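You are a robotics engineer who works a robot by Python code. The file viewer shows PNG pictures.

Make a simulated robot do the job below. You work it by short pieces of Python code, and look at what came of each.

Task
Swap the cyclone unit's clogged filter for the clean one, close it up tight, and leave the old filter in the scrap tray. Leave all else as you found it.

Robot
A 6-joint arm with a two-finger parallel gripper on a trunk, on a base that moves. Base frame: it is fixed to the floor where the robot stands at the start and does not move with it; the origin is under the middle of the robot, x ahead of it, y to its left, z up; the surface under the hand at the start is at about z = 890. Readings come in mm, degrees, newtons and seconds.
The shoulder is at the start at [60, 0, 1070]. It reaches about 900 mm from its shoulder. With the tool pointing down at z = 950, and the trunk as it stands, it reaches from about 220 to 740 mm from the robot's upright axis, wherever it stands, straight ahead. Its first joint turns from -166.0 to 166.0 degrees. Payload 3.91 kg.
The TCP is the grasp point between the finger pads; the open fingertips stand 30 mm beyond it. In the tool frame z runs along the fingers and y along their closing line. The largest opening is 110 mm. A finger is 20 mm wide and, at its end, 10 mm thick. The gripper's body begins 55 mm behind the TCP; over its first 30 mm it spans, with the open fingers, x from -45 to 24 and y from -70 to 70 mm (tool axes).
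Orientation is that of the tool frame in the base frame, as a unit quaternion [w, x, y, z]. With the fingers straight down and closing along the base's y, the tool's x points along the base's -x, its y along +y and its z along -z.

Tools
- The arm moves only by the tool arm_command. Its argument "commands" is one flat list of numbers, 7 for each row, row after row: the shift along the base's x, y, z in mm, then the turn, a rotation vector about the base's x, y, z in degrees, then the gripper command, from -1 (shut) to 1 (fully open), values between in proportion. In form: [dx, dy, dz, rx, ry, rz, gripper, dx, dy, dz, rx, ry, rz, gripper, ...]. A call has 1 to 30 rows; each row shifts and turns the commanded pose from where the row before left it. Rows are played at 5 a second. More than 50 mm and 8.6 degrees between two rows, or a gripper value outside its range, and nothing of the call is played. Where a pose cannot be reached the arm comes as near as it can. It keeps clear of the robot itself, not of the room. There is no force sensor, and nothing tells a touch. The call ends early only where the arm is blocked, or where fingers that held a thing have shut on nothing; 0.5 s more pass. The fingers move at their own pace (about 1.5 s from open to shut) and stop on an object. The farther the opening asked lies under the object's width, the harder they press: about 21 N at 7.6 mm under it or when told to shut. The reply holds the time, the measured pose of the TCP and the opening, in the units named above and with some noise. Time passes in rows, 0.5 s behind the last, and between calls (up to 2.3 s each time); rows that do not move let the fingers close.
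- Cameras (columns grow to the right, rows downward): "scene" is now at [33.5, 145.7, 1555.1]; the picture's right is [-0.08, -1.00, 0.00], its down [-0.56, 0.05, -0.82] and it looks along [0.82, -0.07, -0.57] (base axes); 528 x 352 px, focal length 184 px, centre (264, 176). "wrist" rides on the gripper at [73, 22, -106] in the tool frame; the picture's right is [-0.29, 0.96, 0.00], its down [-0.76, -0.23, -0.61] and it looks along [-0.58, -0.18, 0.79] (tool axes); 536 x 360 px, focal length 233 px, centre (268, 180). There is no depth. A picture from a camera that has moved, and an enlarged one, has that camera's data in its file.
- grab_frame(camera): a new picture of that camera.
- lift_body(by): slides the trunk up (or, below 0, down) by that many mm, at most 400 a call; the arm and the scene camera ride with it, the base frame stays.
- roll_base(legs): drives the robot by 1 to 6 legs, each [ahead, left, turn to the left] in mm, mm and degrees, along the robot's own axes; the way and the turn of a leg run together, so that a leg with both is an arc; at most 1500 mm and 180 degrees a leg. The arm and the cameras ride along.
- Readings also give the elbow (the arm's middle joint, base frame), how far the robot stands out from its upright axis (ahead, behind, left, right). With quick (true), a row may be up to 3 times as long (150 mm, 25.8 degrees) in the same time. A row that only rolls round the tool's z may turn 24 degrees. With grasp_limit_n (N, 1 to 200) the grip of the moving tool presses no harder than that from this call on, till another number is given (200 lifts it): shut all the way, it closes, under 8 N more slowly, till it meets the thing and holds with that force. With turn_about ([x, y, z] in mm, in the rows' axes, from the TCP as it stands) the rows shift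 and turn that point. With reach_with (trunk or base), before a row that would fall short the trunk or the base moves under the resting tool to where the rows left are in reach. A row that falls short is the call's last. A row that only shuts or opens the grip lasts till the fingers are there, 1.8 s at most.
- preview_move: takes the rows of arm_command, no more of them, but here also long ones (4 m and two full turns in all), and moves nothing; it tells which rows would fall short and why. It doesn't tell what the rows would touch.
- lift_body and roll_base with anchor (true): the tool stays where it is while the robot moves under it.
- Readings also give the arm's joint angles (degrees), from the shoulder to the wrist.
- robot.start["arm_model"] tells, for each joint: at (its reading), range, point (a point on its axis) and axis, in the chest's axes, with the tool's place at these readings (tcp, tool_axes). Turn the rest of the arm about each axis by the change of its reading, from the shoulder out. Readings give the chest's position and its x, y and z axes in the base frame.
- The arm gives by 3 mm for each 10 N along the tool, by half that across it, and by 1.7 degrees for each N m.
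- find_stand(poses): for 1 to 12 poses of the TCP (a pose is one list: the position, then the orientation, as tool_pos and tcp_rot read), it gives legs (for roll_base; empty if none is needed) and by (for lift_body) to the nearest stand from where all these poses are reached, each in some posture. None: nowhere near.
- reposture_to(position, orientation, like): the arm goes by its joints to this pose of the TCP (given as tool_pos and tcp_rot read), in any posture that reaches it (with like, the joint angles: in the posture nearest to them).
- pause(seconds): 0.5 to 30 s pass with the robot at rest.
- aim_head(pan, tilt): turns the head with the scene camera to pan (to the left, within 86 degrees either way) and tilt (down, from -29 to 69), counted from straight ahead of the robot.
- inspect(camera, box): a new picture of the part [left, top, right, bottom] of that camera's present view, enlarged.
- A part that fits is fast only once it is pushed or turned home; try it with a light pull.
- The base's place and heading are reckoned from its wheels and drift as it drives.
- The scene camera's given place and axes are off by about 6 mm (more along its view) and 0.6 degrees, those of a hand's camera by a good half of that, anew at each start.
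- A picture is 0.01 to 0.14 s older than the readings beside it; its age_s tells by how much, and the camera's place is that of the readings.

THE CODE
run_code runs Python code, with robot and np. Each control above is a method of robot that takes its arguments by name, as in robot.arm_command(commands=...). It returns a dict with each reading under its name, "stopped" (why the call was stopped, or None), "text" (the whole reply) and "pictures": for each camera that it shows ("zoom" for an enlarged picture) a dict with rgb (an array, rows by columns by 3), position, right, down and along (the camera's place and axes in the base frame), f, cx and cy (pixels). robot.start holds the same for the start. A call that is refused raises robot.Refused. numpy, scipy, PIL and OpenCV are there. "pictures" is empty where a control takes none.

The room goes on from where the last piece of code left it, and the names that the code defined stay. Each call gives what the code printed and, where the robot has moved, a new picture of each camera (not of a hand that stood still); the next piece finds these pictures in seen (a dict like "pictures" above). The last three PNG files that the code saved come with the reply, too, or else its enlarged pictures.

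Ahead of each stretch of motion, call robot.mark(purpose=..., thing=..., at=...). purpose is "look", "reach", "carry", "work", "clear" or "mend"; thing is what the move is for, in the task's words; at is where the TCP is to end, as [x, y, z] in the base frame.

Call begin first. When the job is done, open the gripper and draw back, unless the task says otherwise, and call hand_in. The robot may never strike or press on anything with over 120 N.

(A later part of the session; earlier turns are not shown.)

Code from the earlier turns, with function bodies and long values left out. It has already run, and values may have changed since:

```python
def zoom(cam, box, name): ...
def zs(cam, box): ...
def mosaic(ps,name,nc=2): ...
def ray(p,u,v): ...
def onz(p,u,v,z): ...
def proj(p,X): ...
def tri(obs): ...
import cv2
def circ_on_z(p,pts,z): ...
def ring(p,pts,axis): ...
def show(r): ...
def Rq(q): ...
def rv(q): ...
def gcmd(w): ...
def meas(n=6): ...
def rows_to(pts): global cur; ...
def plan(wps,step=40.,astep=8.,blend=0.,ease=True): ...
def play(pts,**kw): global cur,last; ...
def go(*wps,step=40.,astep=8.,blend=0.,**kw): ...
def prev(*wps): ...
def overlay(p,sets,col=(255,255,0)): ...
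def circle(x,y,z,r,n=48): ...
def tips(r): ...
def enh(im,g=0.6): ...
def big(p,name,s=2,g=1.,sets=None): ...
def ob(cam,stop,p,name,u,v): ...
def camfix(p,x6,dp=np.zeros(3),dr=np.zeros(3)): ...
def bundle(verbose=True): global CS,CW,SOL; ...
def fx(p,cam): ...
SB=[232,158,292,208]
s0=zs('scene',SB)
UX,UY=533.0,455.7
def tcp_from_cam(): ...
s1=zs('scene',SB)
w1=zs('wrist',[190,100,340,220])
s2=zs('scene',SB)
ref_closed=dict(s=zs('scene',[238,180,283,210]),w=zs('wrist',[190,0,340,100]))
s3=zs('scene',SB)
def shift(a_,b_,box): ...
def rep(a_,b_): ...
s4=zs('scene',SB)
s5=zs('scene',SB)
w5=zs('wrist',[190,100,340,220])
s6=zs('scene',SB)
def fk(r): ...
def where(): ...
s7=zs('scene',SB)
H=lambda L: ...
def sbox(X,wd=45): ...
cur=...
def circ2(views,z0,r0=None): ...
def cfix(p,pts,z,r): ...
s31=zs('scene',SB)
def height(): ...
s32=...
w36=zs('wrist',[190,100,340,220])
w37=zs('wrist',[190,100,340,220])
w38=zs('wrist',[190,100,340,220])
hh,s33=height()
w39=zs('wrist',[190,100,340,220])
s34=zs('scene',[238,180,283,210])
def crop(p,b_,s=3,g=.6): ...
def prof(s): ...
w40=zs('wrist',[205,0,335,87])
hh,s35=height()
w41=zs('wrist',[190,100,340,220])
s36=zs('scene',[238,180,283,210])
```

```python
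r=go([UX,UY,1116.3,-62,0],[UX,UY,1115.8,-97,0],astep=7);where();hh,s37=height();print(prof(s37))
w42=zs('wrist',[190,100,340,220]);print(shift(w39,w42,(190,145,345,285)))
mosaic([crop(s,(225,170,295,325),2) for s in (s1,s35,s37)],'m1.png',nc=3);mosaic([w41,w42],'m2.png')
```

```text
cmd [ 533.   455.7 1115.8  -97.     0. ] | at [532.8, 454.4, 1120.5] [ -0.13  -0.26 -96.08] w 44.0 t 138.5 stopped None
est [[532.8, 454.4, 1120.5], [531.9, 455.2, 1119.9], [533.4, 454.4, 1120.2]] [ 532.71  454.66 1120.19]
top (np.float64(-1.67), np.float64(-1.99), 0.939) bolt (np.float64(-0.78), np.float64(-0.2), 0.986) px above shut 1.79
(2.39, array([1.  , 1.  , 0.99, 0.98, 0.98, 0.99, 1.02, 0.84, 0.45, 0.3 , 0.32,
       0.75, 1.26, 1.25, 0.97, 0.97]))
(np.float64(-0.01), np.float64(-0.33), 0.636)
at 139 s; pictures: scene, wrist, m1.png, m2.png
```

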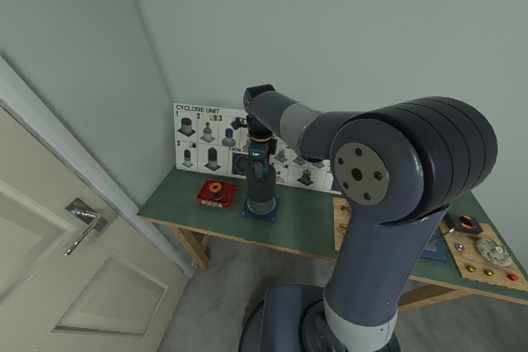

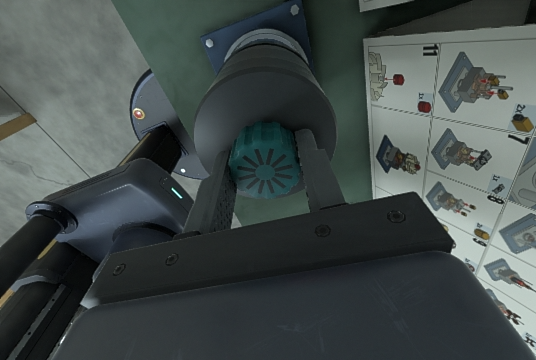

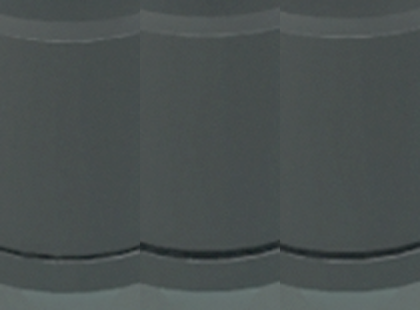

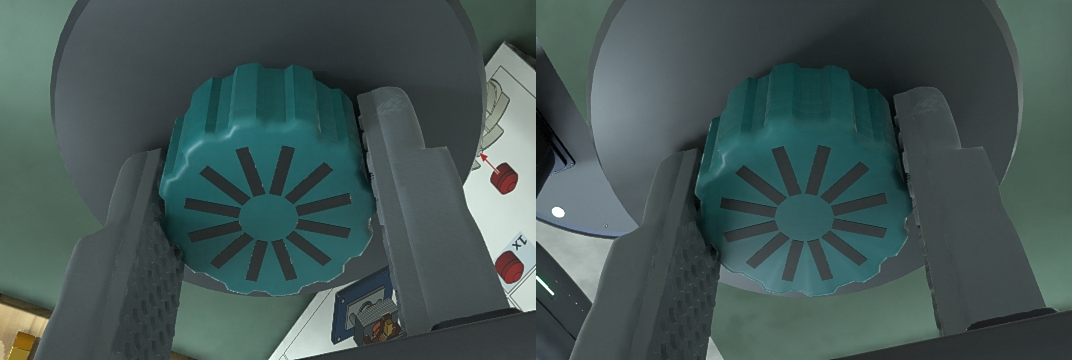

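```python
r=play([[UX,UY,1119.8,-97,0],[UX,UY,1119.8,-97,62]]);where();hh,s38=height();print(prof(s38)[0])
if r['grip_width']>57:
    r=play([[UX,UY,1119.8,-97+a_,62] for a_ in np.linspace(0,180,9)[1:]]);X=where();hh,s39=height();print(prof(s39)[0])
w43=zs('wrist',[190,100,340,220]);print(shift(w38,w43,(190,145,345,285)))
mosaic([w38,w43,s38,s39],'m1.png')
```

```text
cmd [ 533.   455.7 1119.8  -97.    62. ] | at [533.3, 455.4, 1118.3] [  0.    -0.13 -96.65] w 61.7 t 139.2 stopped None
est [[533.3, 455.4, 1118.3], [533.0, 454.4, 1118.6], [532.6, 454.5, 1118.3]] [ 532.98  454.75 1118.41]
top (np.float64(-0.37), np.float64(-1.69), 0.595) bolt (np.float64(0.2), np.float64(-0.3), 0.982) px above shut 1.39
2.28
cmd [ 533.   455.7 1119.8   83.    62. ] | at [535.1, 456.8, 1119.9] [ 0.25  0.   83.68] w 62.2 t 141.3 stopped None
est [[535.1, 456.8, 1119.9], [534.5, 457.4, 1120.2], [533.2, 456.7, 1121.3]] [ 534.27  456.98 1120.46]
top (np.float64(-0.77), np.float64(-3.24), 0.674) bolt (np.float64(0.37), np.float64(-0.17), 0.983) px above shut 3.07
3.56
(np.float64(-8.51), np.float64(6.92), 0.308)
at 141 s; pictures: scene, wrist, m1.png
```

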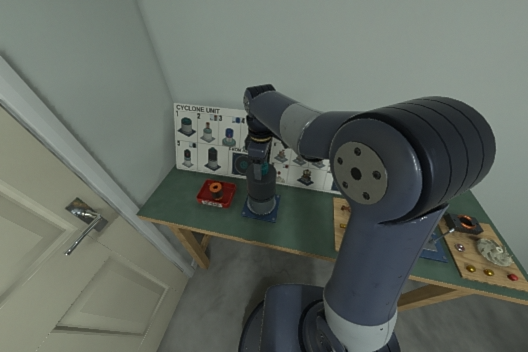

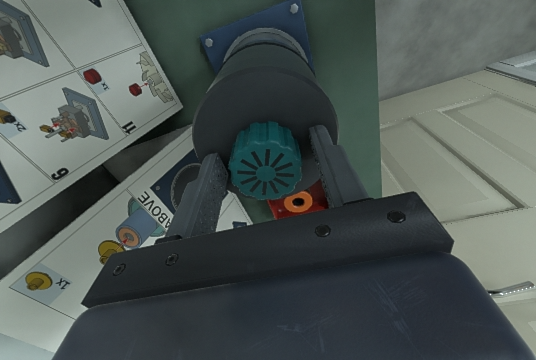

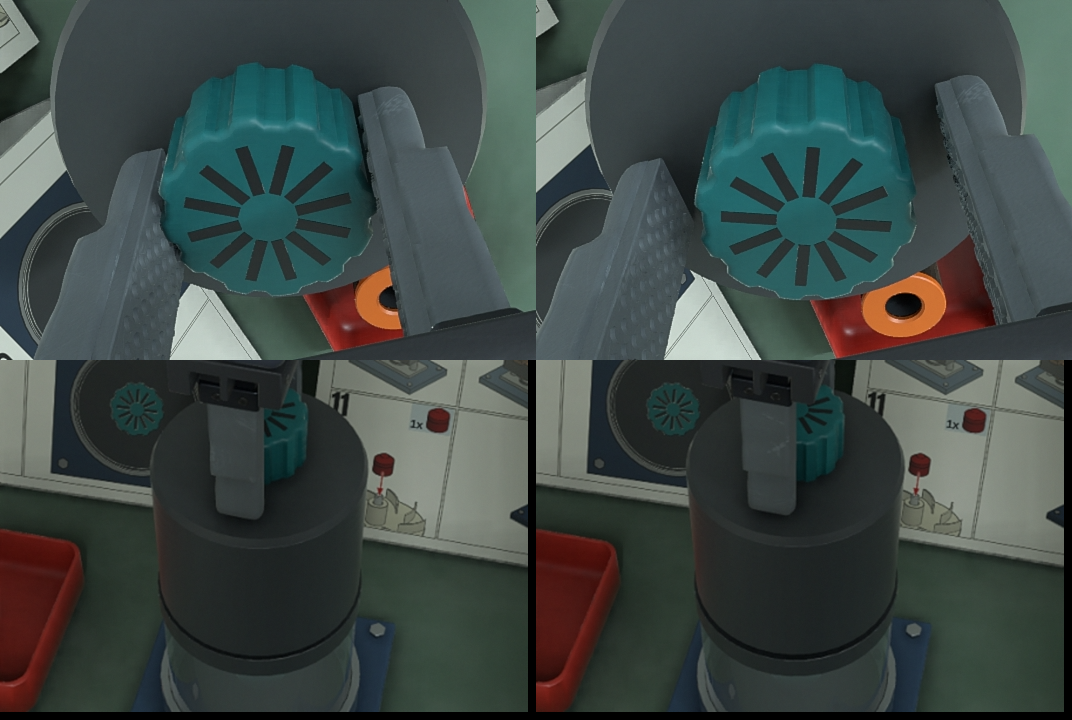

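```python
p=fx(w43,'w');v=onz(p,887-536,192,1116)-onz(p,731-536,248,1116);yb=np.degrees(np.arctan2(-v[0],v[1]));print('rib yaw',yb)
yg=yb+30*round((150-yb)/30)-.5
robot.mark(purpose="mend", thing="cyclone unit's cover", at=[UX,UY,1124])
cur[:3]=[534,456.7,1120.4]
r=play([[533.4,456.2,1124.3,83,62]]+[[533.4,456.2,1124.3,a_,62] for a_ in np.linspace(83,yg,5)[1:]]);X=where();hh,s40=height();print(prof(s40)[0])
w44=zs('wrist',[190,100,340,220]);print(shift(w5,w44,(190,145,345,285)))
mosaic([w5,w44,s39,s40],'m1.png')
```

```text
rib yaw 90.7249786020181
cmd [ 533.4   456.2  1124.3   150.22   62.  ] | at [532.6, 455.4, 1121.7] [ -0.     0.47 150.68] w 61.8 t 142.7 stopped None
est [[532.6, 455.4, 1121.7], [532.2, 455.7, 1121.7], [532.1, 455.5, 1124.2]] [ 532.29  455.53 1122.53]
top (np.float64(0.76), np.float64(-3.73), 0.919) bolt (np.float64(-0.03), np.float64(-0.03), 0.996) px above shut 3.7
3.44
(np.float64(-3.43), np.float64(5.92), 0.66)
at 143 s; pictures: scene, wrist, m1.png
```

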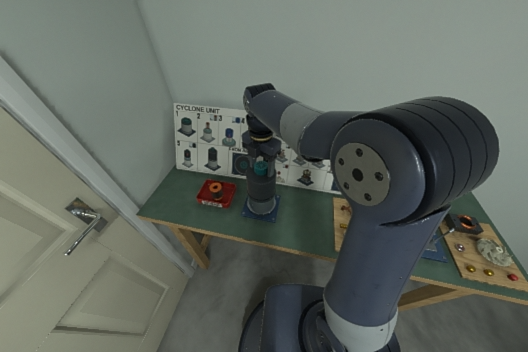

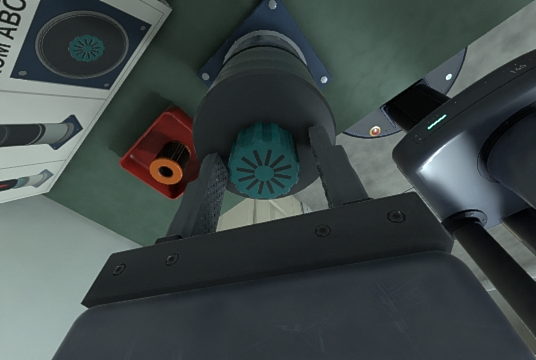

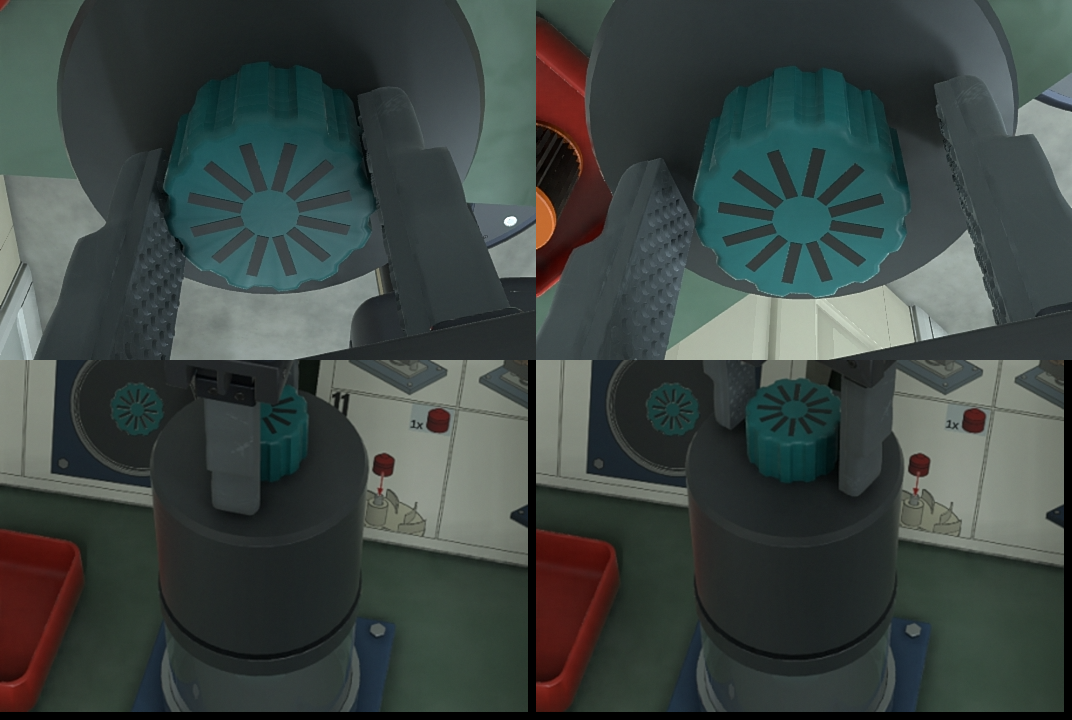

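```python
robot.mark(purpose="work", thing="cyclone unit's cover", at=[UX,UY,1122])
cur[:3]=[532.5,455.6,1122.8]
r=play([[UX,UY,1124,yg,0]]);X=where();zg=X[2]
w45=zs('wrist',[190,100,340,220])
r=go([UX,UY,1122,yg-20,0],[UX,UY,1120,-72,0],astep=8.5);where();hh,s41=height();print(prof(s41)[0])
w46=zs('wrist',[190,100,340,220]);print(shift(w45,w46,(190,145,345,285)))
mosaic([w45,w46,s1,s41],'m1.png')
```

```text
cmd [ 533.    455.7  1124.    150.22    0.  ] | at [533.5, 456.6, 1122.9] [ -0.16   0.16 150.68] w 43.5 t 143.6 stopped None
est [[533.5, 456.6, 1122.9], [534.5, 456.7, 1121.8], [532.6, 455.4, 1124.2]] [ 533.55  456.24 1122.95]
cmd [ 533.   455.7 1120.   -72.     0. ] | at [533.8, 456.5, 1120.0] [  0.24   0.   -71.04] w 43.5 t 149.6 stopped None
est [[533.8, 456.5, 1120.0], [533.4, 456.4, 1119.9], [532.3, 455.9, 1121.4]] [ 533.16  456.26 1120.43]
top (np.float64(0.9), np.float64(-0.18), 0.941) bolt (np.float64(0.77), np.float64(-0.02), 0.989) px above shut 0.16
1.75
(np.float64(0.06), np.float64(0.0), 0.812)
at 150 s; pictures: scene, wrist, m1.png
```

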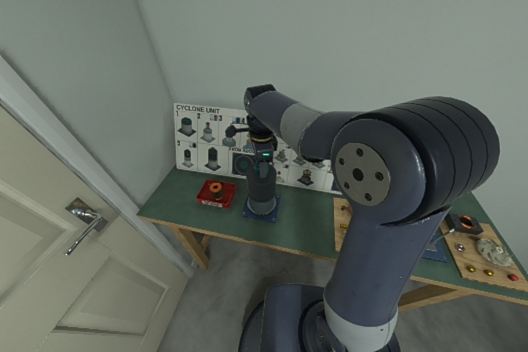

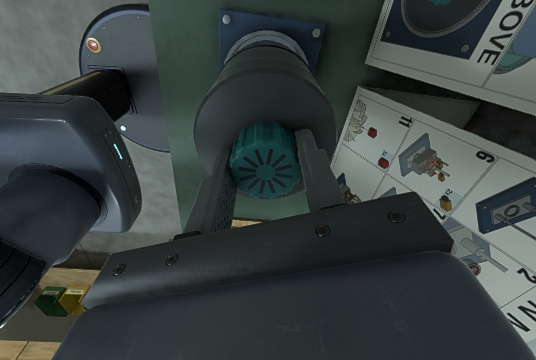

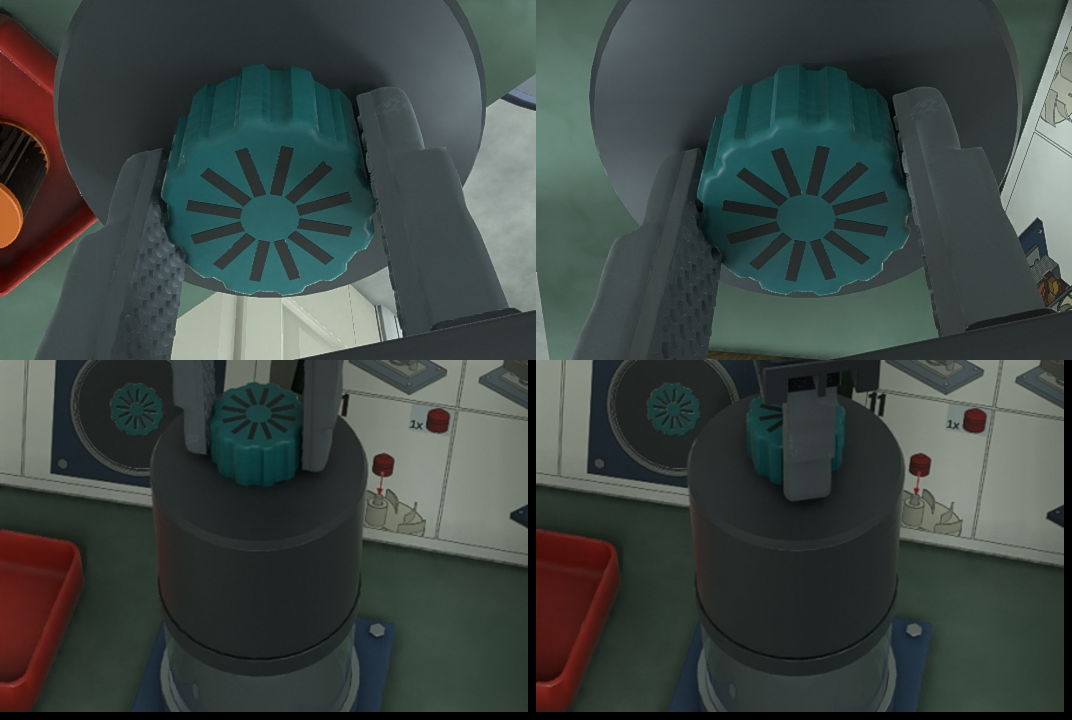

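```python
from scipy.ndimage import map_coordinates
def knob_angle(w,uv=(270,217),z=1114.):
    p=fx(w,'w');C=onz(p,*uv,z);G=w['rgb'].astype(float);G=(G[...,1]-G[...,0])/(G[...,1]+G[...,0]+1)
    t=np.linspace(0,2*np.pi,720,endpoint=False);acc=0
    for rr in np.linspace(9,14,6):
        q=proj(p,np.c_[C[0]+rr*np.cos(t),C[1]+rr*np.sin(t),np.full(720,z)])
        acc+=(-map_coordinates(G,[q[:,1],q[:,0]],order=1)*np.exp(12j*t)).sum()
    return np.degrees(np.angle(acc))/12
wrap=lambda a:(a+15)%30-15
print('first',knob_angle(w1,(270,213)))
k0=wrap(knob_angle(w46)-tcp_from_cam()[1][2]);print(knob_angle(w46),k0)
for yw in (-82,-90,-98,-106,-114,-122):
    r=go([UX,UY,1119.5,yw,0],astep=5)
    w47=zs('wrist',[190,100,340,220]);ym=tcp_from_cam()[1][2];sl=wrap(knob_angle(w47)-ym-k0)
    print('lag',round(ym-yw,2),'slip',round(sl,2),'knob',round(knob_angle(w47),2))
    if r['stopped'] or ym-yw>2.3 or abs(sl)>1.5: break
hh,s42=height();print(prof(s42))
mosaic([w46,w47,s1,s42],'m1.png')
```

```text
first -4.758234603452249
-8.969063784747371 2.0865331974703736
cmd [ 533.   455.7 1119.5  -82.     0. ] | at [533.0, 454.9, 1119.9] [  0.25  -0.12 -80.83] w 44.3 t 150.4 stopped None
lag 1.2 slip 6.77 knob -11.94
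top (np.float64(-0.67), np.float64(-0.18), 0.937) bolt (np.float64(-0.22), np.float64(-0.11), 0.989) px above shut 0.07
(1.71, array([1.  , 1.  , 0.99, 0.99, 0.99, 0.98, 0.98, 1.02, 0.93, 0.54, 0.26,
       0.63, 1.23, 1.31, 1.01, 1.  ]))
at 150 s; pictures: scene, wrist, m1.png
```

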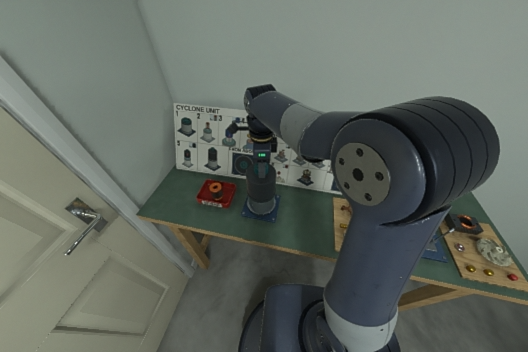

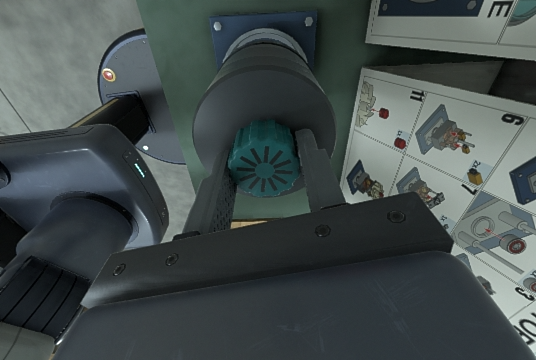

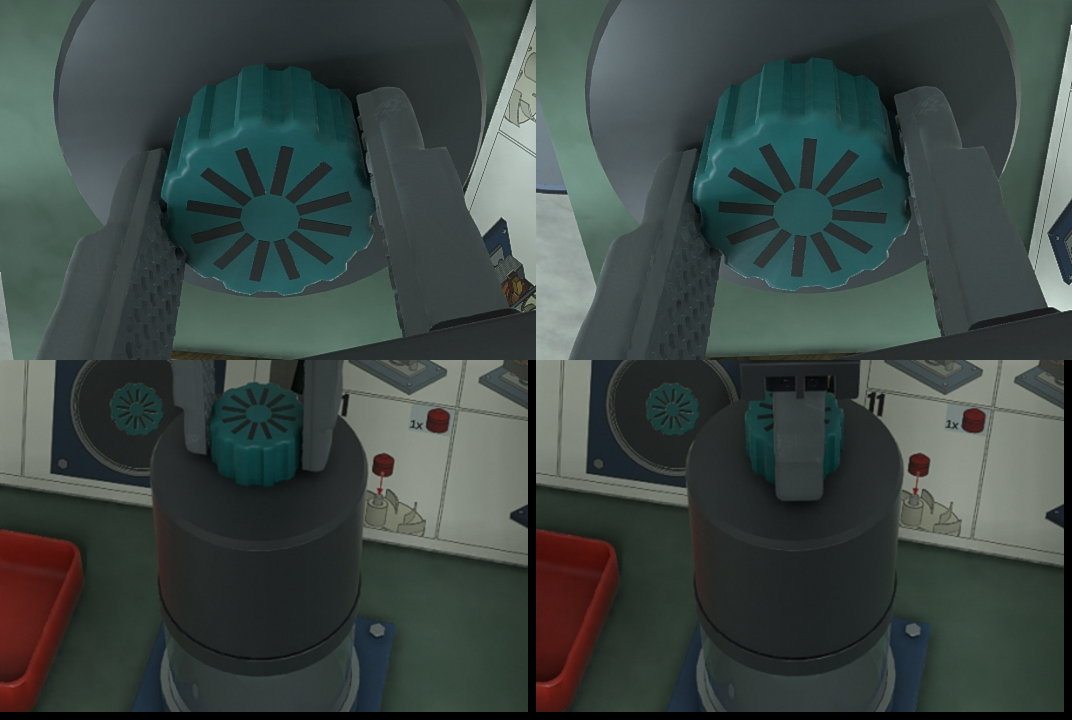

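```python
def knob_centre(w,uv):
    # centre that gives the strongest 12-fold pattern
    p=fx(w,'w');G=w['rgb'].astype(float);G=(G[...,1]-G[...,0])/(G[...,1]+G[...,0]+1);t=np.linspace(0,2*np.pi,360,endpoint=False);best=None
    for du in range(-8,9):
        for dv in range(-10,11):
            C=onz(p,uv[0]+du,uv[1]+dv,1114.);acc=0
            for rr in (7,10,13):
                q=proj(p,np.c_[C[0]+rr*np.cos(t),C[1]+rr*np.sin(t),np.full(360,1114.)])
                acc+=(-map_coordinates(G,[q[:,1],q[:,0]],order=1)*np.exp(12j*t)).sum()
            if best is None or abs(acc)>best[0]: best=(abs(acc),uv[0]+du,uv[1]+dv,round(np.degrees(np.angle(acc))/12,2))
    return best
print(knob_centre(w46,(268,214)),knob_centre(w47,(268,214)))
r=go([UX,UY,1119.5,-92,0],astep=5)
w48=zs('wrist',[190,100,340,220]);print(knob_centre(w48,(268,214)));X=where();hh,s43=height()
r=play([[UX,UY,1122.5,-92,0],[UX,UY,1125,-92,0]]);X=where();hh,s44=height();print(prof(s44))
w49=zs('wrist',[190,100,340,220]);print(knob_centre(w49,(268,214)))
s45=zs('scene',[238,180,283,210])
mosaic([enh(ref_closed['s']['rgb']),enh(s45['rgb'])],'m2.png')
mosaic([crop(s,(200,20,350,290),2) for s in (ref_closed['s'],s45,s36)],'m1.png',nc=3)
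print(shift(ref_closed['s'],s45,(150,26,400,75)),shift(ref_closed['s'],s45,(200,255,350,290)),shift(ref_closed['s'],s45,(452,175,495,215)))
```

```text
(np.float64(94.83136711732992), 269, 218, np.float64(-9.04)) (np.float64(89.42024793011329), 267, 212, np.float64(-12.3))
cmd [ 533.   455.7 1119.5  -92.     0. ] | at [532.8, 455.1, 1119.4] [  0.13   0.13 -91.13] w 44.2 t 151.1 stopped None
(np.float64(76.60726275081252), 267, 215, np.float64(-12.25))
est [[532.8, 455.1, 1119.4], [532.9, 455.1, 1119.8], [532.8, 454.4, 1120.8]] [ 532.85  454.85 1120.  ]
top (np.float64(-0.24), np.float64(-0.62), 0.924) bolt (np.float64(-0.09), np.float64(-0.2), 0.988) px above shut 0.42
cmd [ 533.   455.7 1125.   -92.     0. ] | at [532.8, 455.1, 1119.4] [  0.     0.13 -91.13] w 43.9 t 151.5 stopped None
est [[532.8, 455.1, 1119.4], [532.8, 455.2, 1119.8], [532.2, 454.9, 1120.5]] [ 532.62  455.06 1119.93]
top (np.float64(0.01), np.float64(-0.66), 0.928) bolt (np.float64(0.15), np.float64(-0.3), 0.982) px above shut 0.36
(1.85, array([0.99, 0.99, 1.  , 0.99, 0.99, 0.97, 0.98, 1.01, 0.89, 0.44, 0.26,
       0.69, 1.27, 1.29, 1.  , 1.  ]))
(np.float64(76.07489110112229), 267, 215, np.float64(-12.23))
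(np.float64(-0.04), np.float64(-1.01), 0.957) (np.float64(0.1), np.float64(-0.76), 0.99) (np.float64(-0.06), np.float64(-0.56), 0.989)
at 152 s; pictures: scene, wrist, m2.png, m1.png
```

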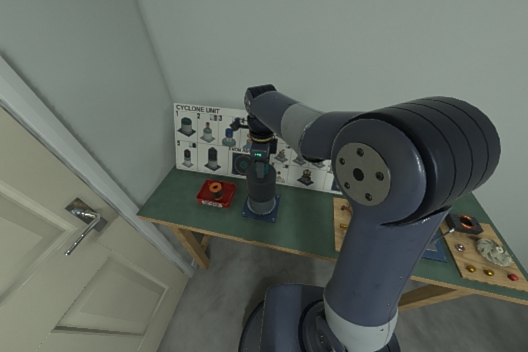

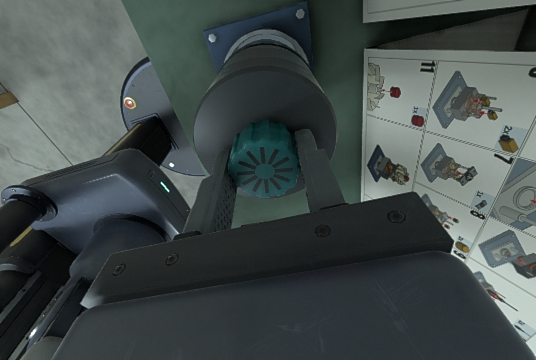

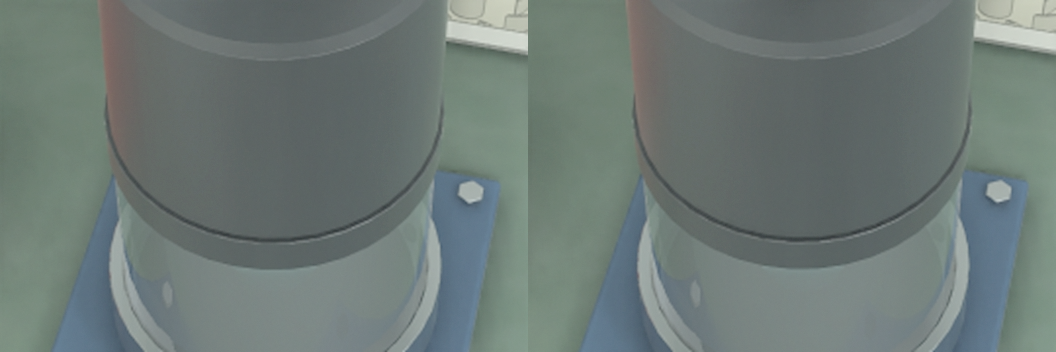

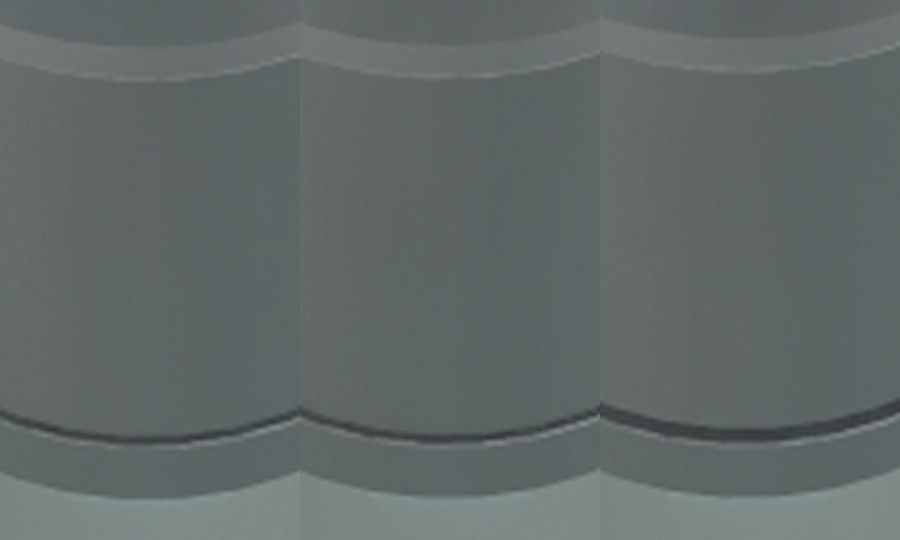

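```python
def seam(s):
    p=fx(s,'s');G=cv2.cvtColor(s['rgb'],cv2.COLOR_RGB2GRAY).astype(float)
    t=np.radians(np.linspace(189-45,189+45,240));out=[]
    def pr(zs):
        return np.array([map_coordinates(G,proj(p,np.c_[533+52*np.cos(t),455.6+52*np.sin(t),np.full(len(t),z)])[:,::-1].T,order=1).mean() for z in zs])
    zs=np.arange(974,1003,.05);v=pr(zs)
    top=v[zs>1000.5].mean();i=v.argmin();bot=v[(zs>985)&(zs<988)].mean()
    dark=(1-v[zs>988]/np.where(zs[zs>988]>zs[i],top,bot)).sum()*.05
    # the cover's lower edge: steepest rise above the dark band ; ring's lower edge
    dv=np.gradient(v);m=(zs>zs[i])&(zs<zs[i]+4);e1=(zs[m]*np.clip(dv[m],0,None)**2).sum()/(np.clip(dv[m],0,None)**2).sum()
    m=(zs<984);e0=(zs[m]*np.clip(-dv[m],0,None)**2).sum()/(np.clip(-dv[m],0,None)**2).sum()
    z2=np.arange(1074,1094,.05);d2=np.clip(np.gradient(pr(z2)),0,None);j=d2.argmax();m=abs(z2-z2[j])<1.2;e2=(z2[m]*d2[m]**2).sum()/(d2[m]**2).sum()
    return np.array([dark,e1-e0,e2-e0])
for n,s in dict(s0=s0,s1=s1,s2=s2,ref=ref_closed['s'],a30=s3,a80=s4,a200=s5,a200b=s6,a370=s7,start=s31,s32=s32,s33=s33,s37=s37,s40=s40,s41=s41,s42=s42,s43=s43,s44=s44,now=s45,now2=zs('scene',SB)).items(): print(n,seam(s))
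```

```text
s0 [ 0.94 16.82 99.68]
s1 [ 0.91 16.81 99.69]
s2 [ 0.93 16.82 99.66]
ref [ 0.77 16.89 99.85]
a30 [  1.13  17.11 100.01]
a80 [  1.43  17.6  100.54]
a200 [  2.29  18.95 101.9 ]
a200b [  2.3   18.98 101.91]
a370 [  3.15  20.81 103.72]
start [  2.91  21.24 104.71]
s32 [  1.78  18.07 101.06]
s33 [  1.92  18.33 101.31]
s37 [  1.61  17.78 100.78]
s40 [  2.49  19.27 102.21]
s41 [ 0.95 16.84 99.67]
s42 [ 0.93 16.82 99.68]
s43 [ 0.97 16.84 99.74]
s44 [ 0.95 16.84 99.76]
now [ 0.8  16.92 99.94]
now2 [ 0.97 16.85 99.77]
at 152 s; pictures: 434_zoom.png
```

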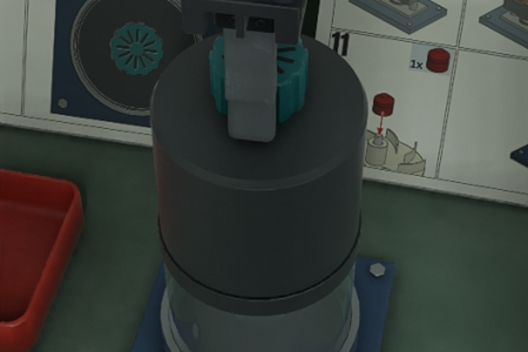

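```python
robot.mark(purpose="clear", thing="cyclone unit's cover", at=[490,330,1230])
r=play([[UX,UY,1122.5,-92,0],[UX,UY,1122.5,-92,66]]);cur[:3]=where()
if r['grip_width']>58:
    r=go([*cur[:2],1160,-92,85],[*cur[:2],1215,-92,110],[490,330,1230,-92,110],blend=[0,27],step=36)
s46=zs('scene',SB);print(seam(s46))
s47=zs('scene',[240,150,285,180]);s48=zs('scene',[180,155,300,235]);s49=zs('scene',[310,165,460,265])
mosaic([s46,s47,s48,s49],'m1.png')
```

```text
cmd [ 533.   455.7 1122.5  -92.    66. ] | at [534.0, 456.2, 1120.3] [  0.26   0.13 -91.46] w 65.7 t 152.2 stopped None
est [[534.0, 456.2, 1120.3], [534.2, 454.5, 1119.7], [534.0, 454.5, 1121.8]] [ 534.08  455.05 1120.59]
cmd [ 490.  330. 1230.  -92.  110.] | at [489.0, 329.9, 1230.7] [  0.26   0.13 -91.62] w 110.1 t 154.4 stopped None
[ 0.89 16.82 99.68]
at 154 s; pictures: scene, wrist, m1.png
```

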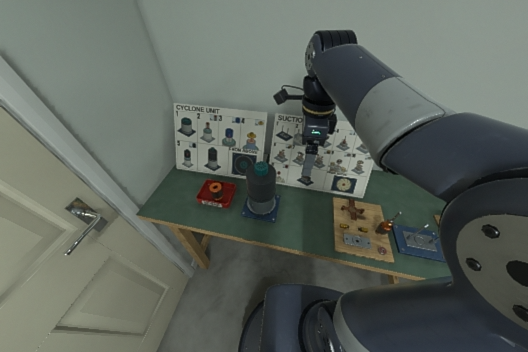

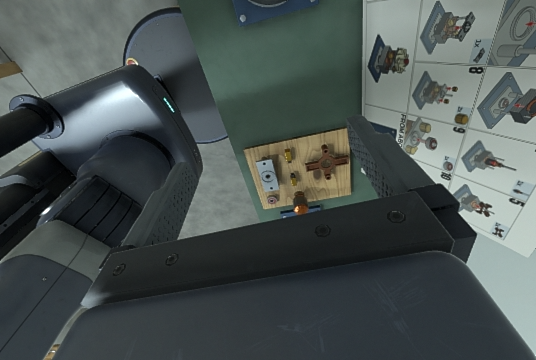

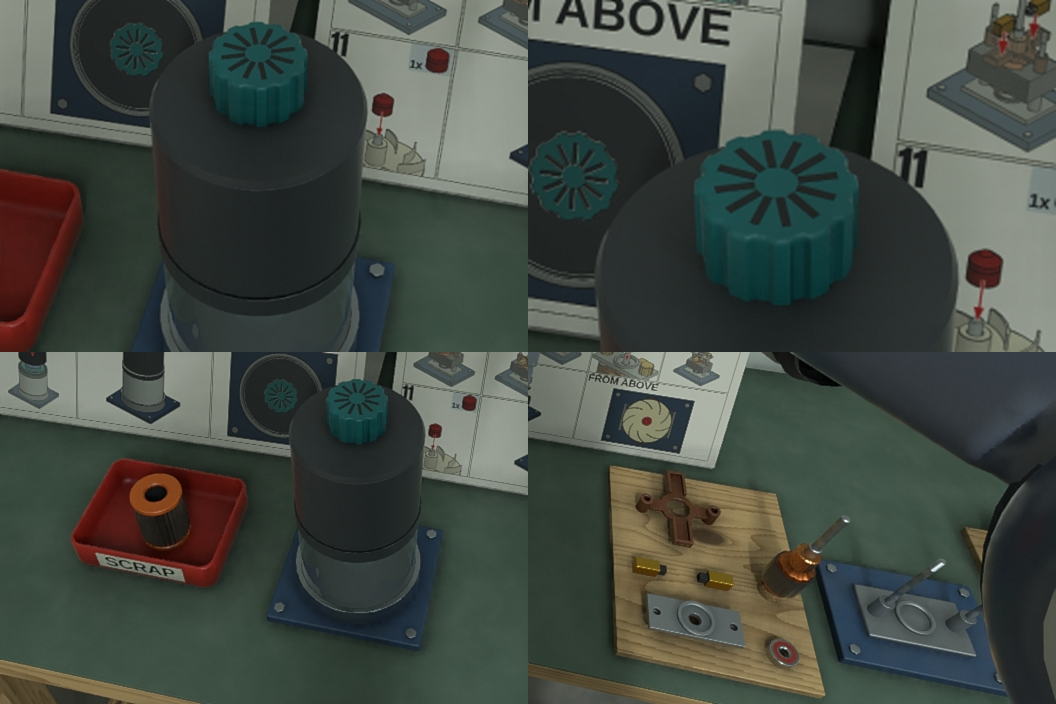

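Request:
hand_in()

```text
Handed in.
```

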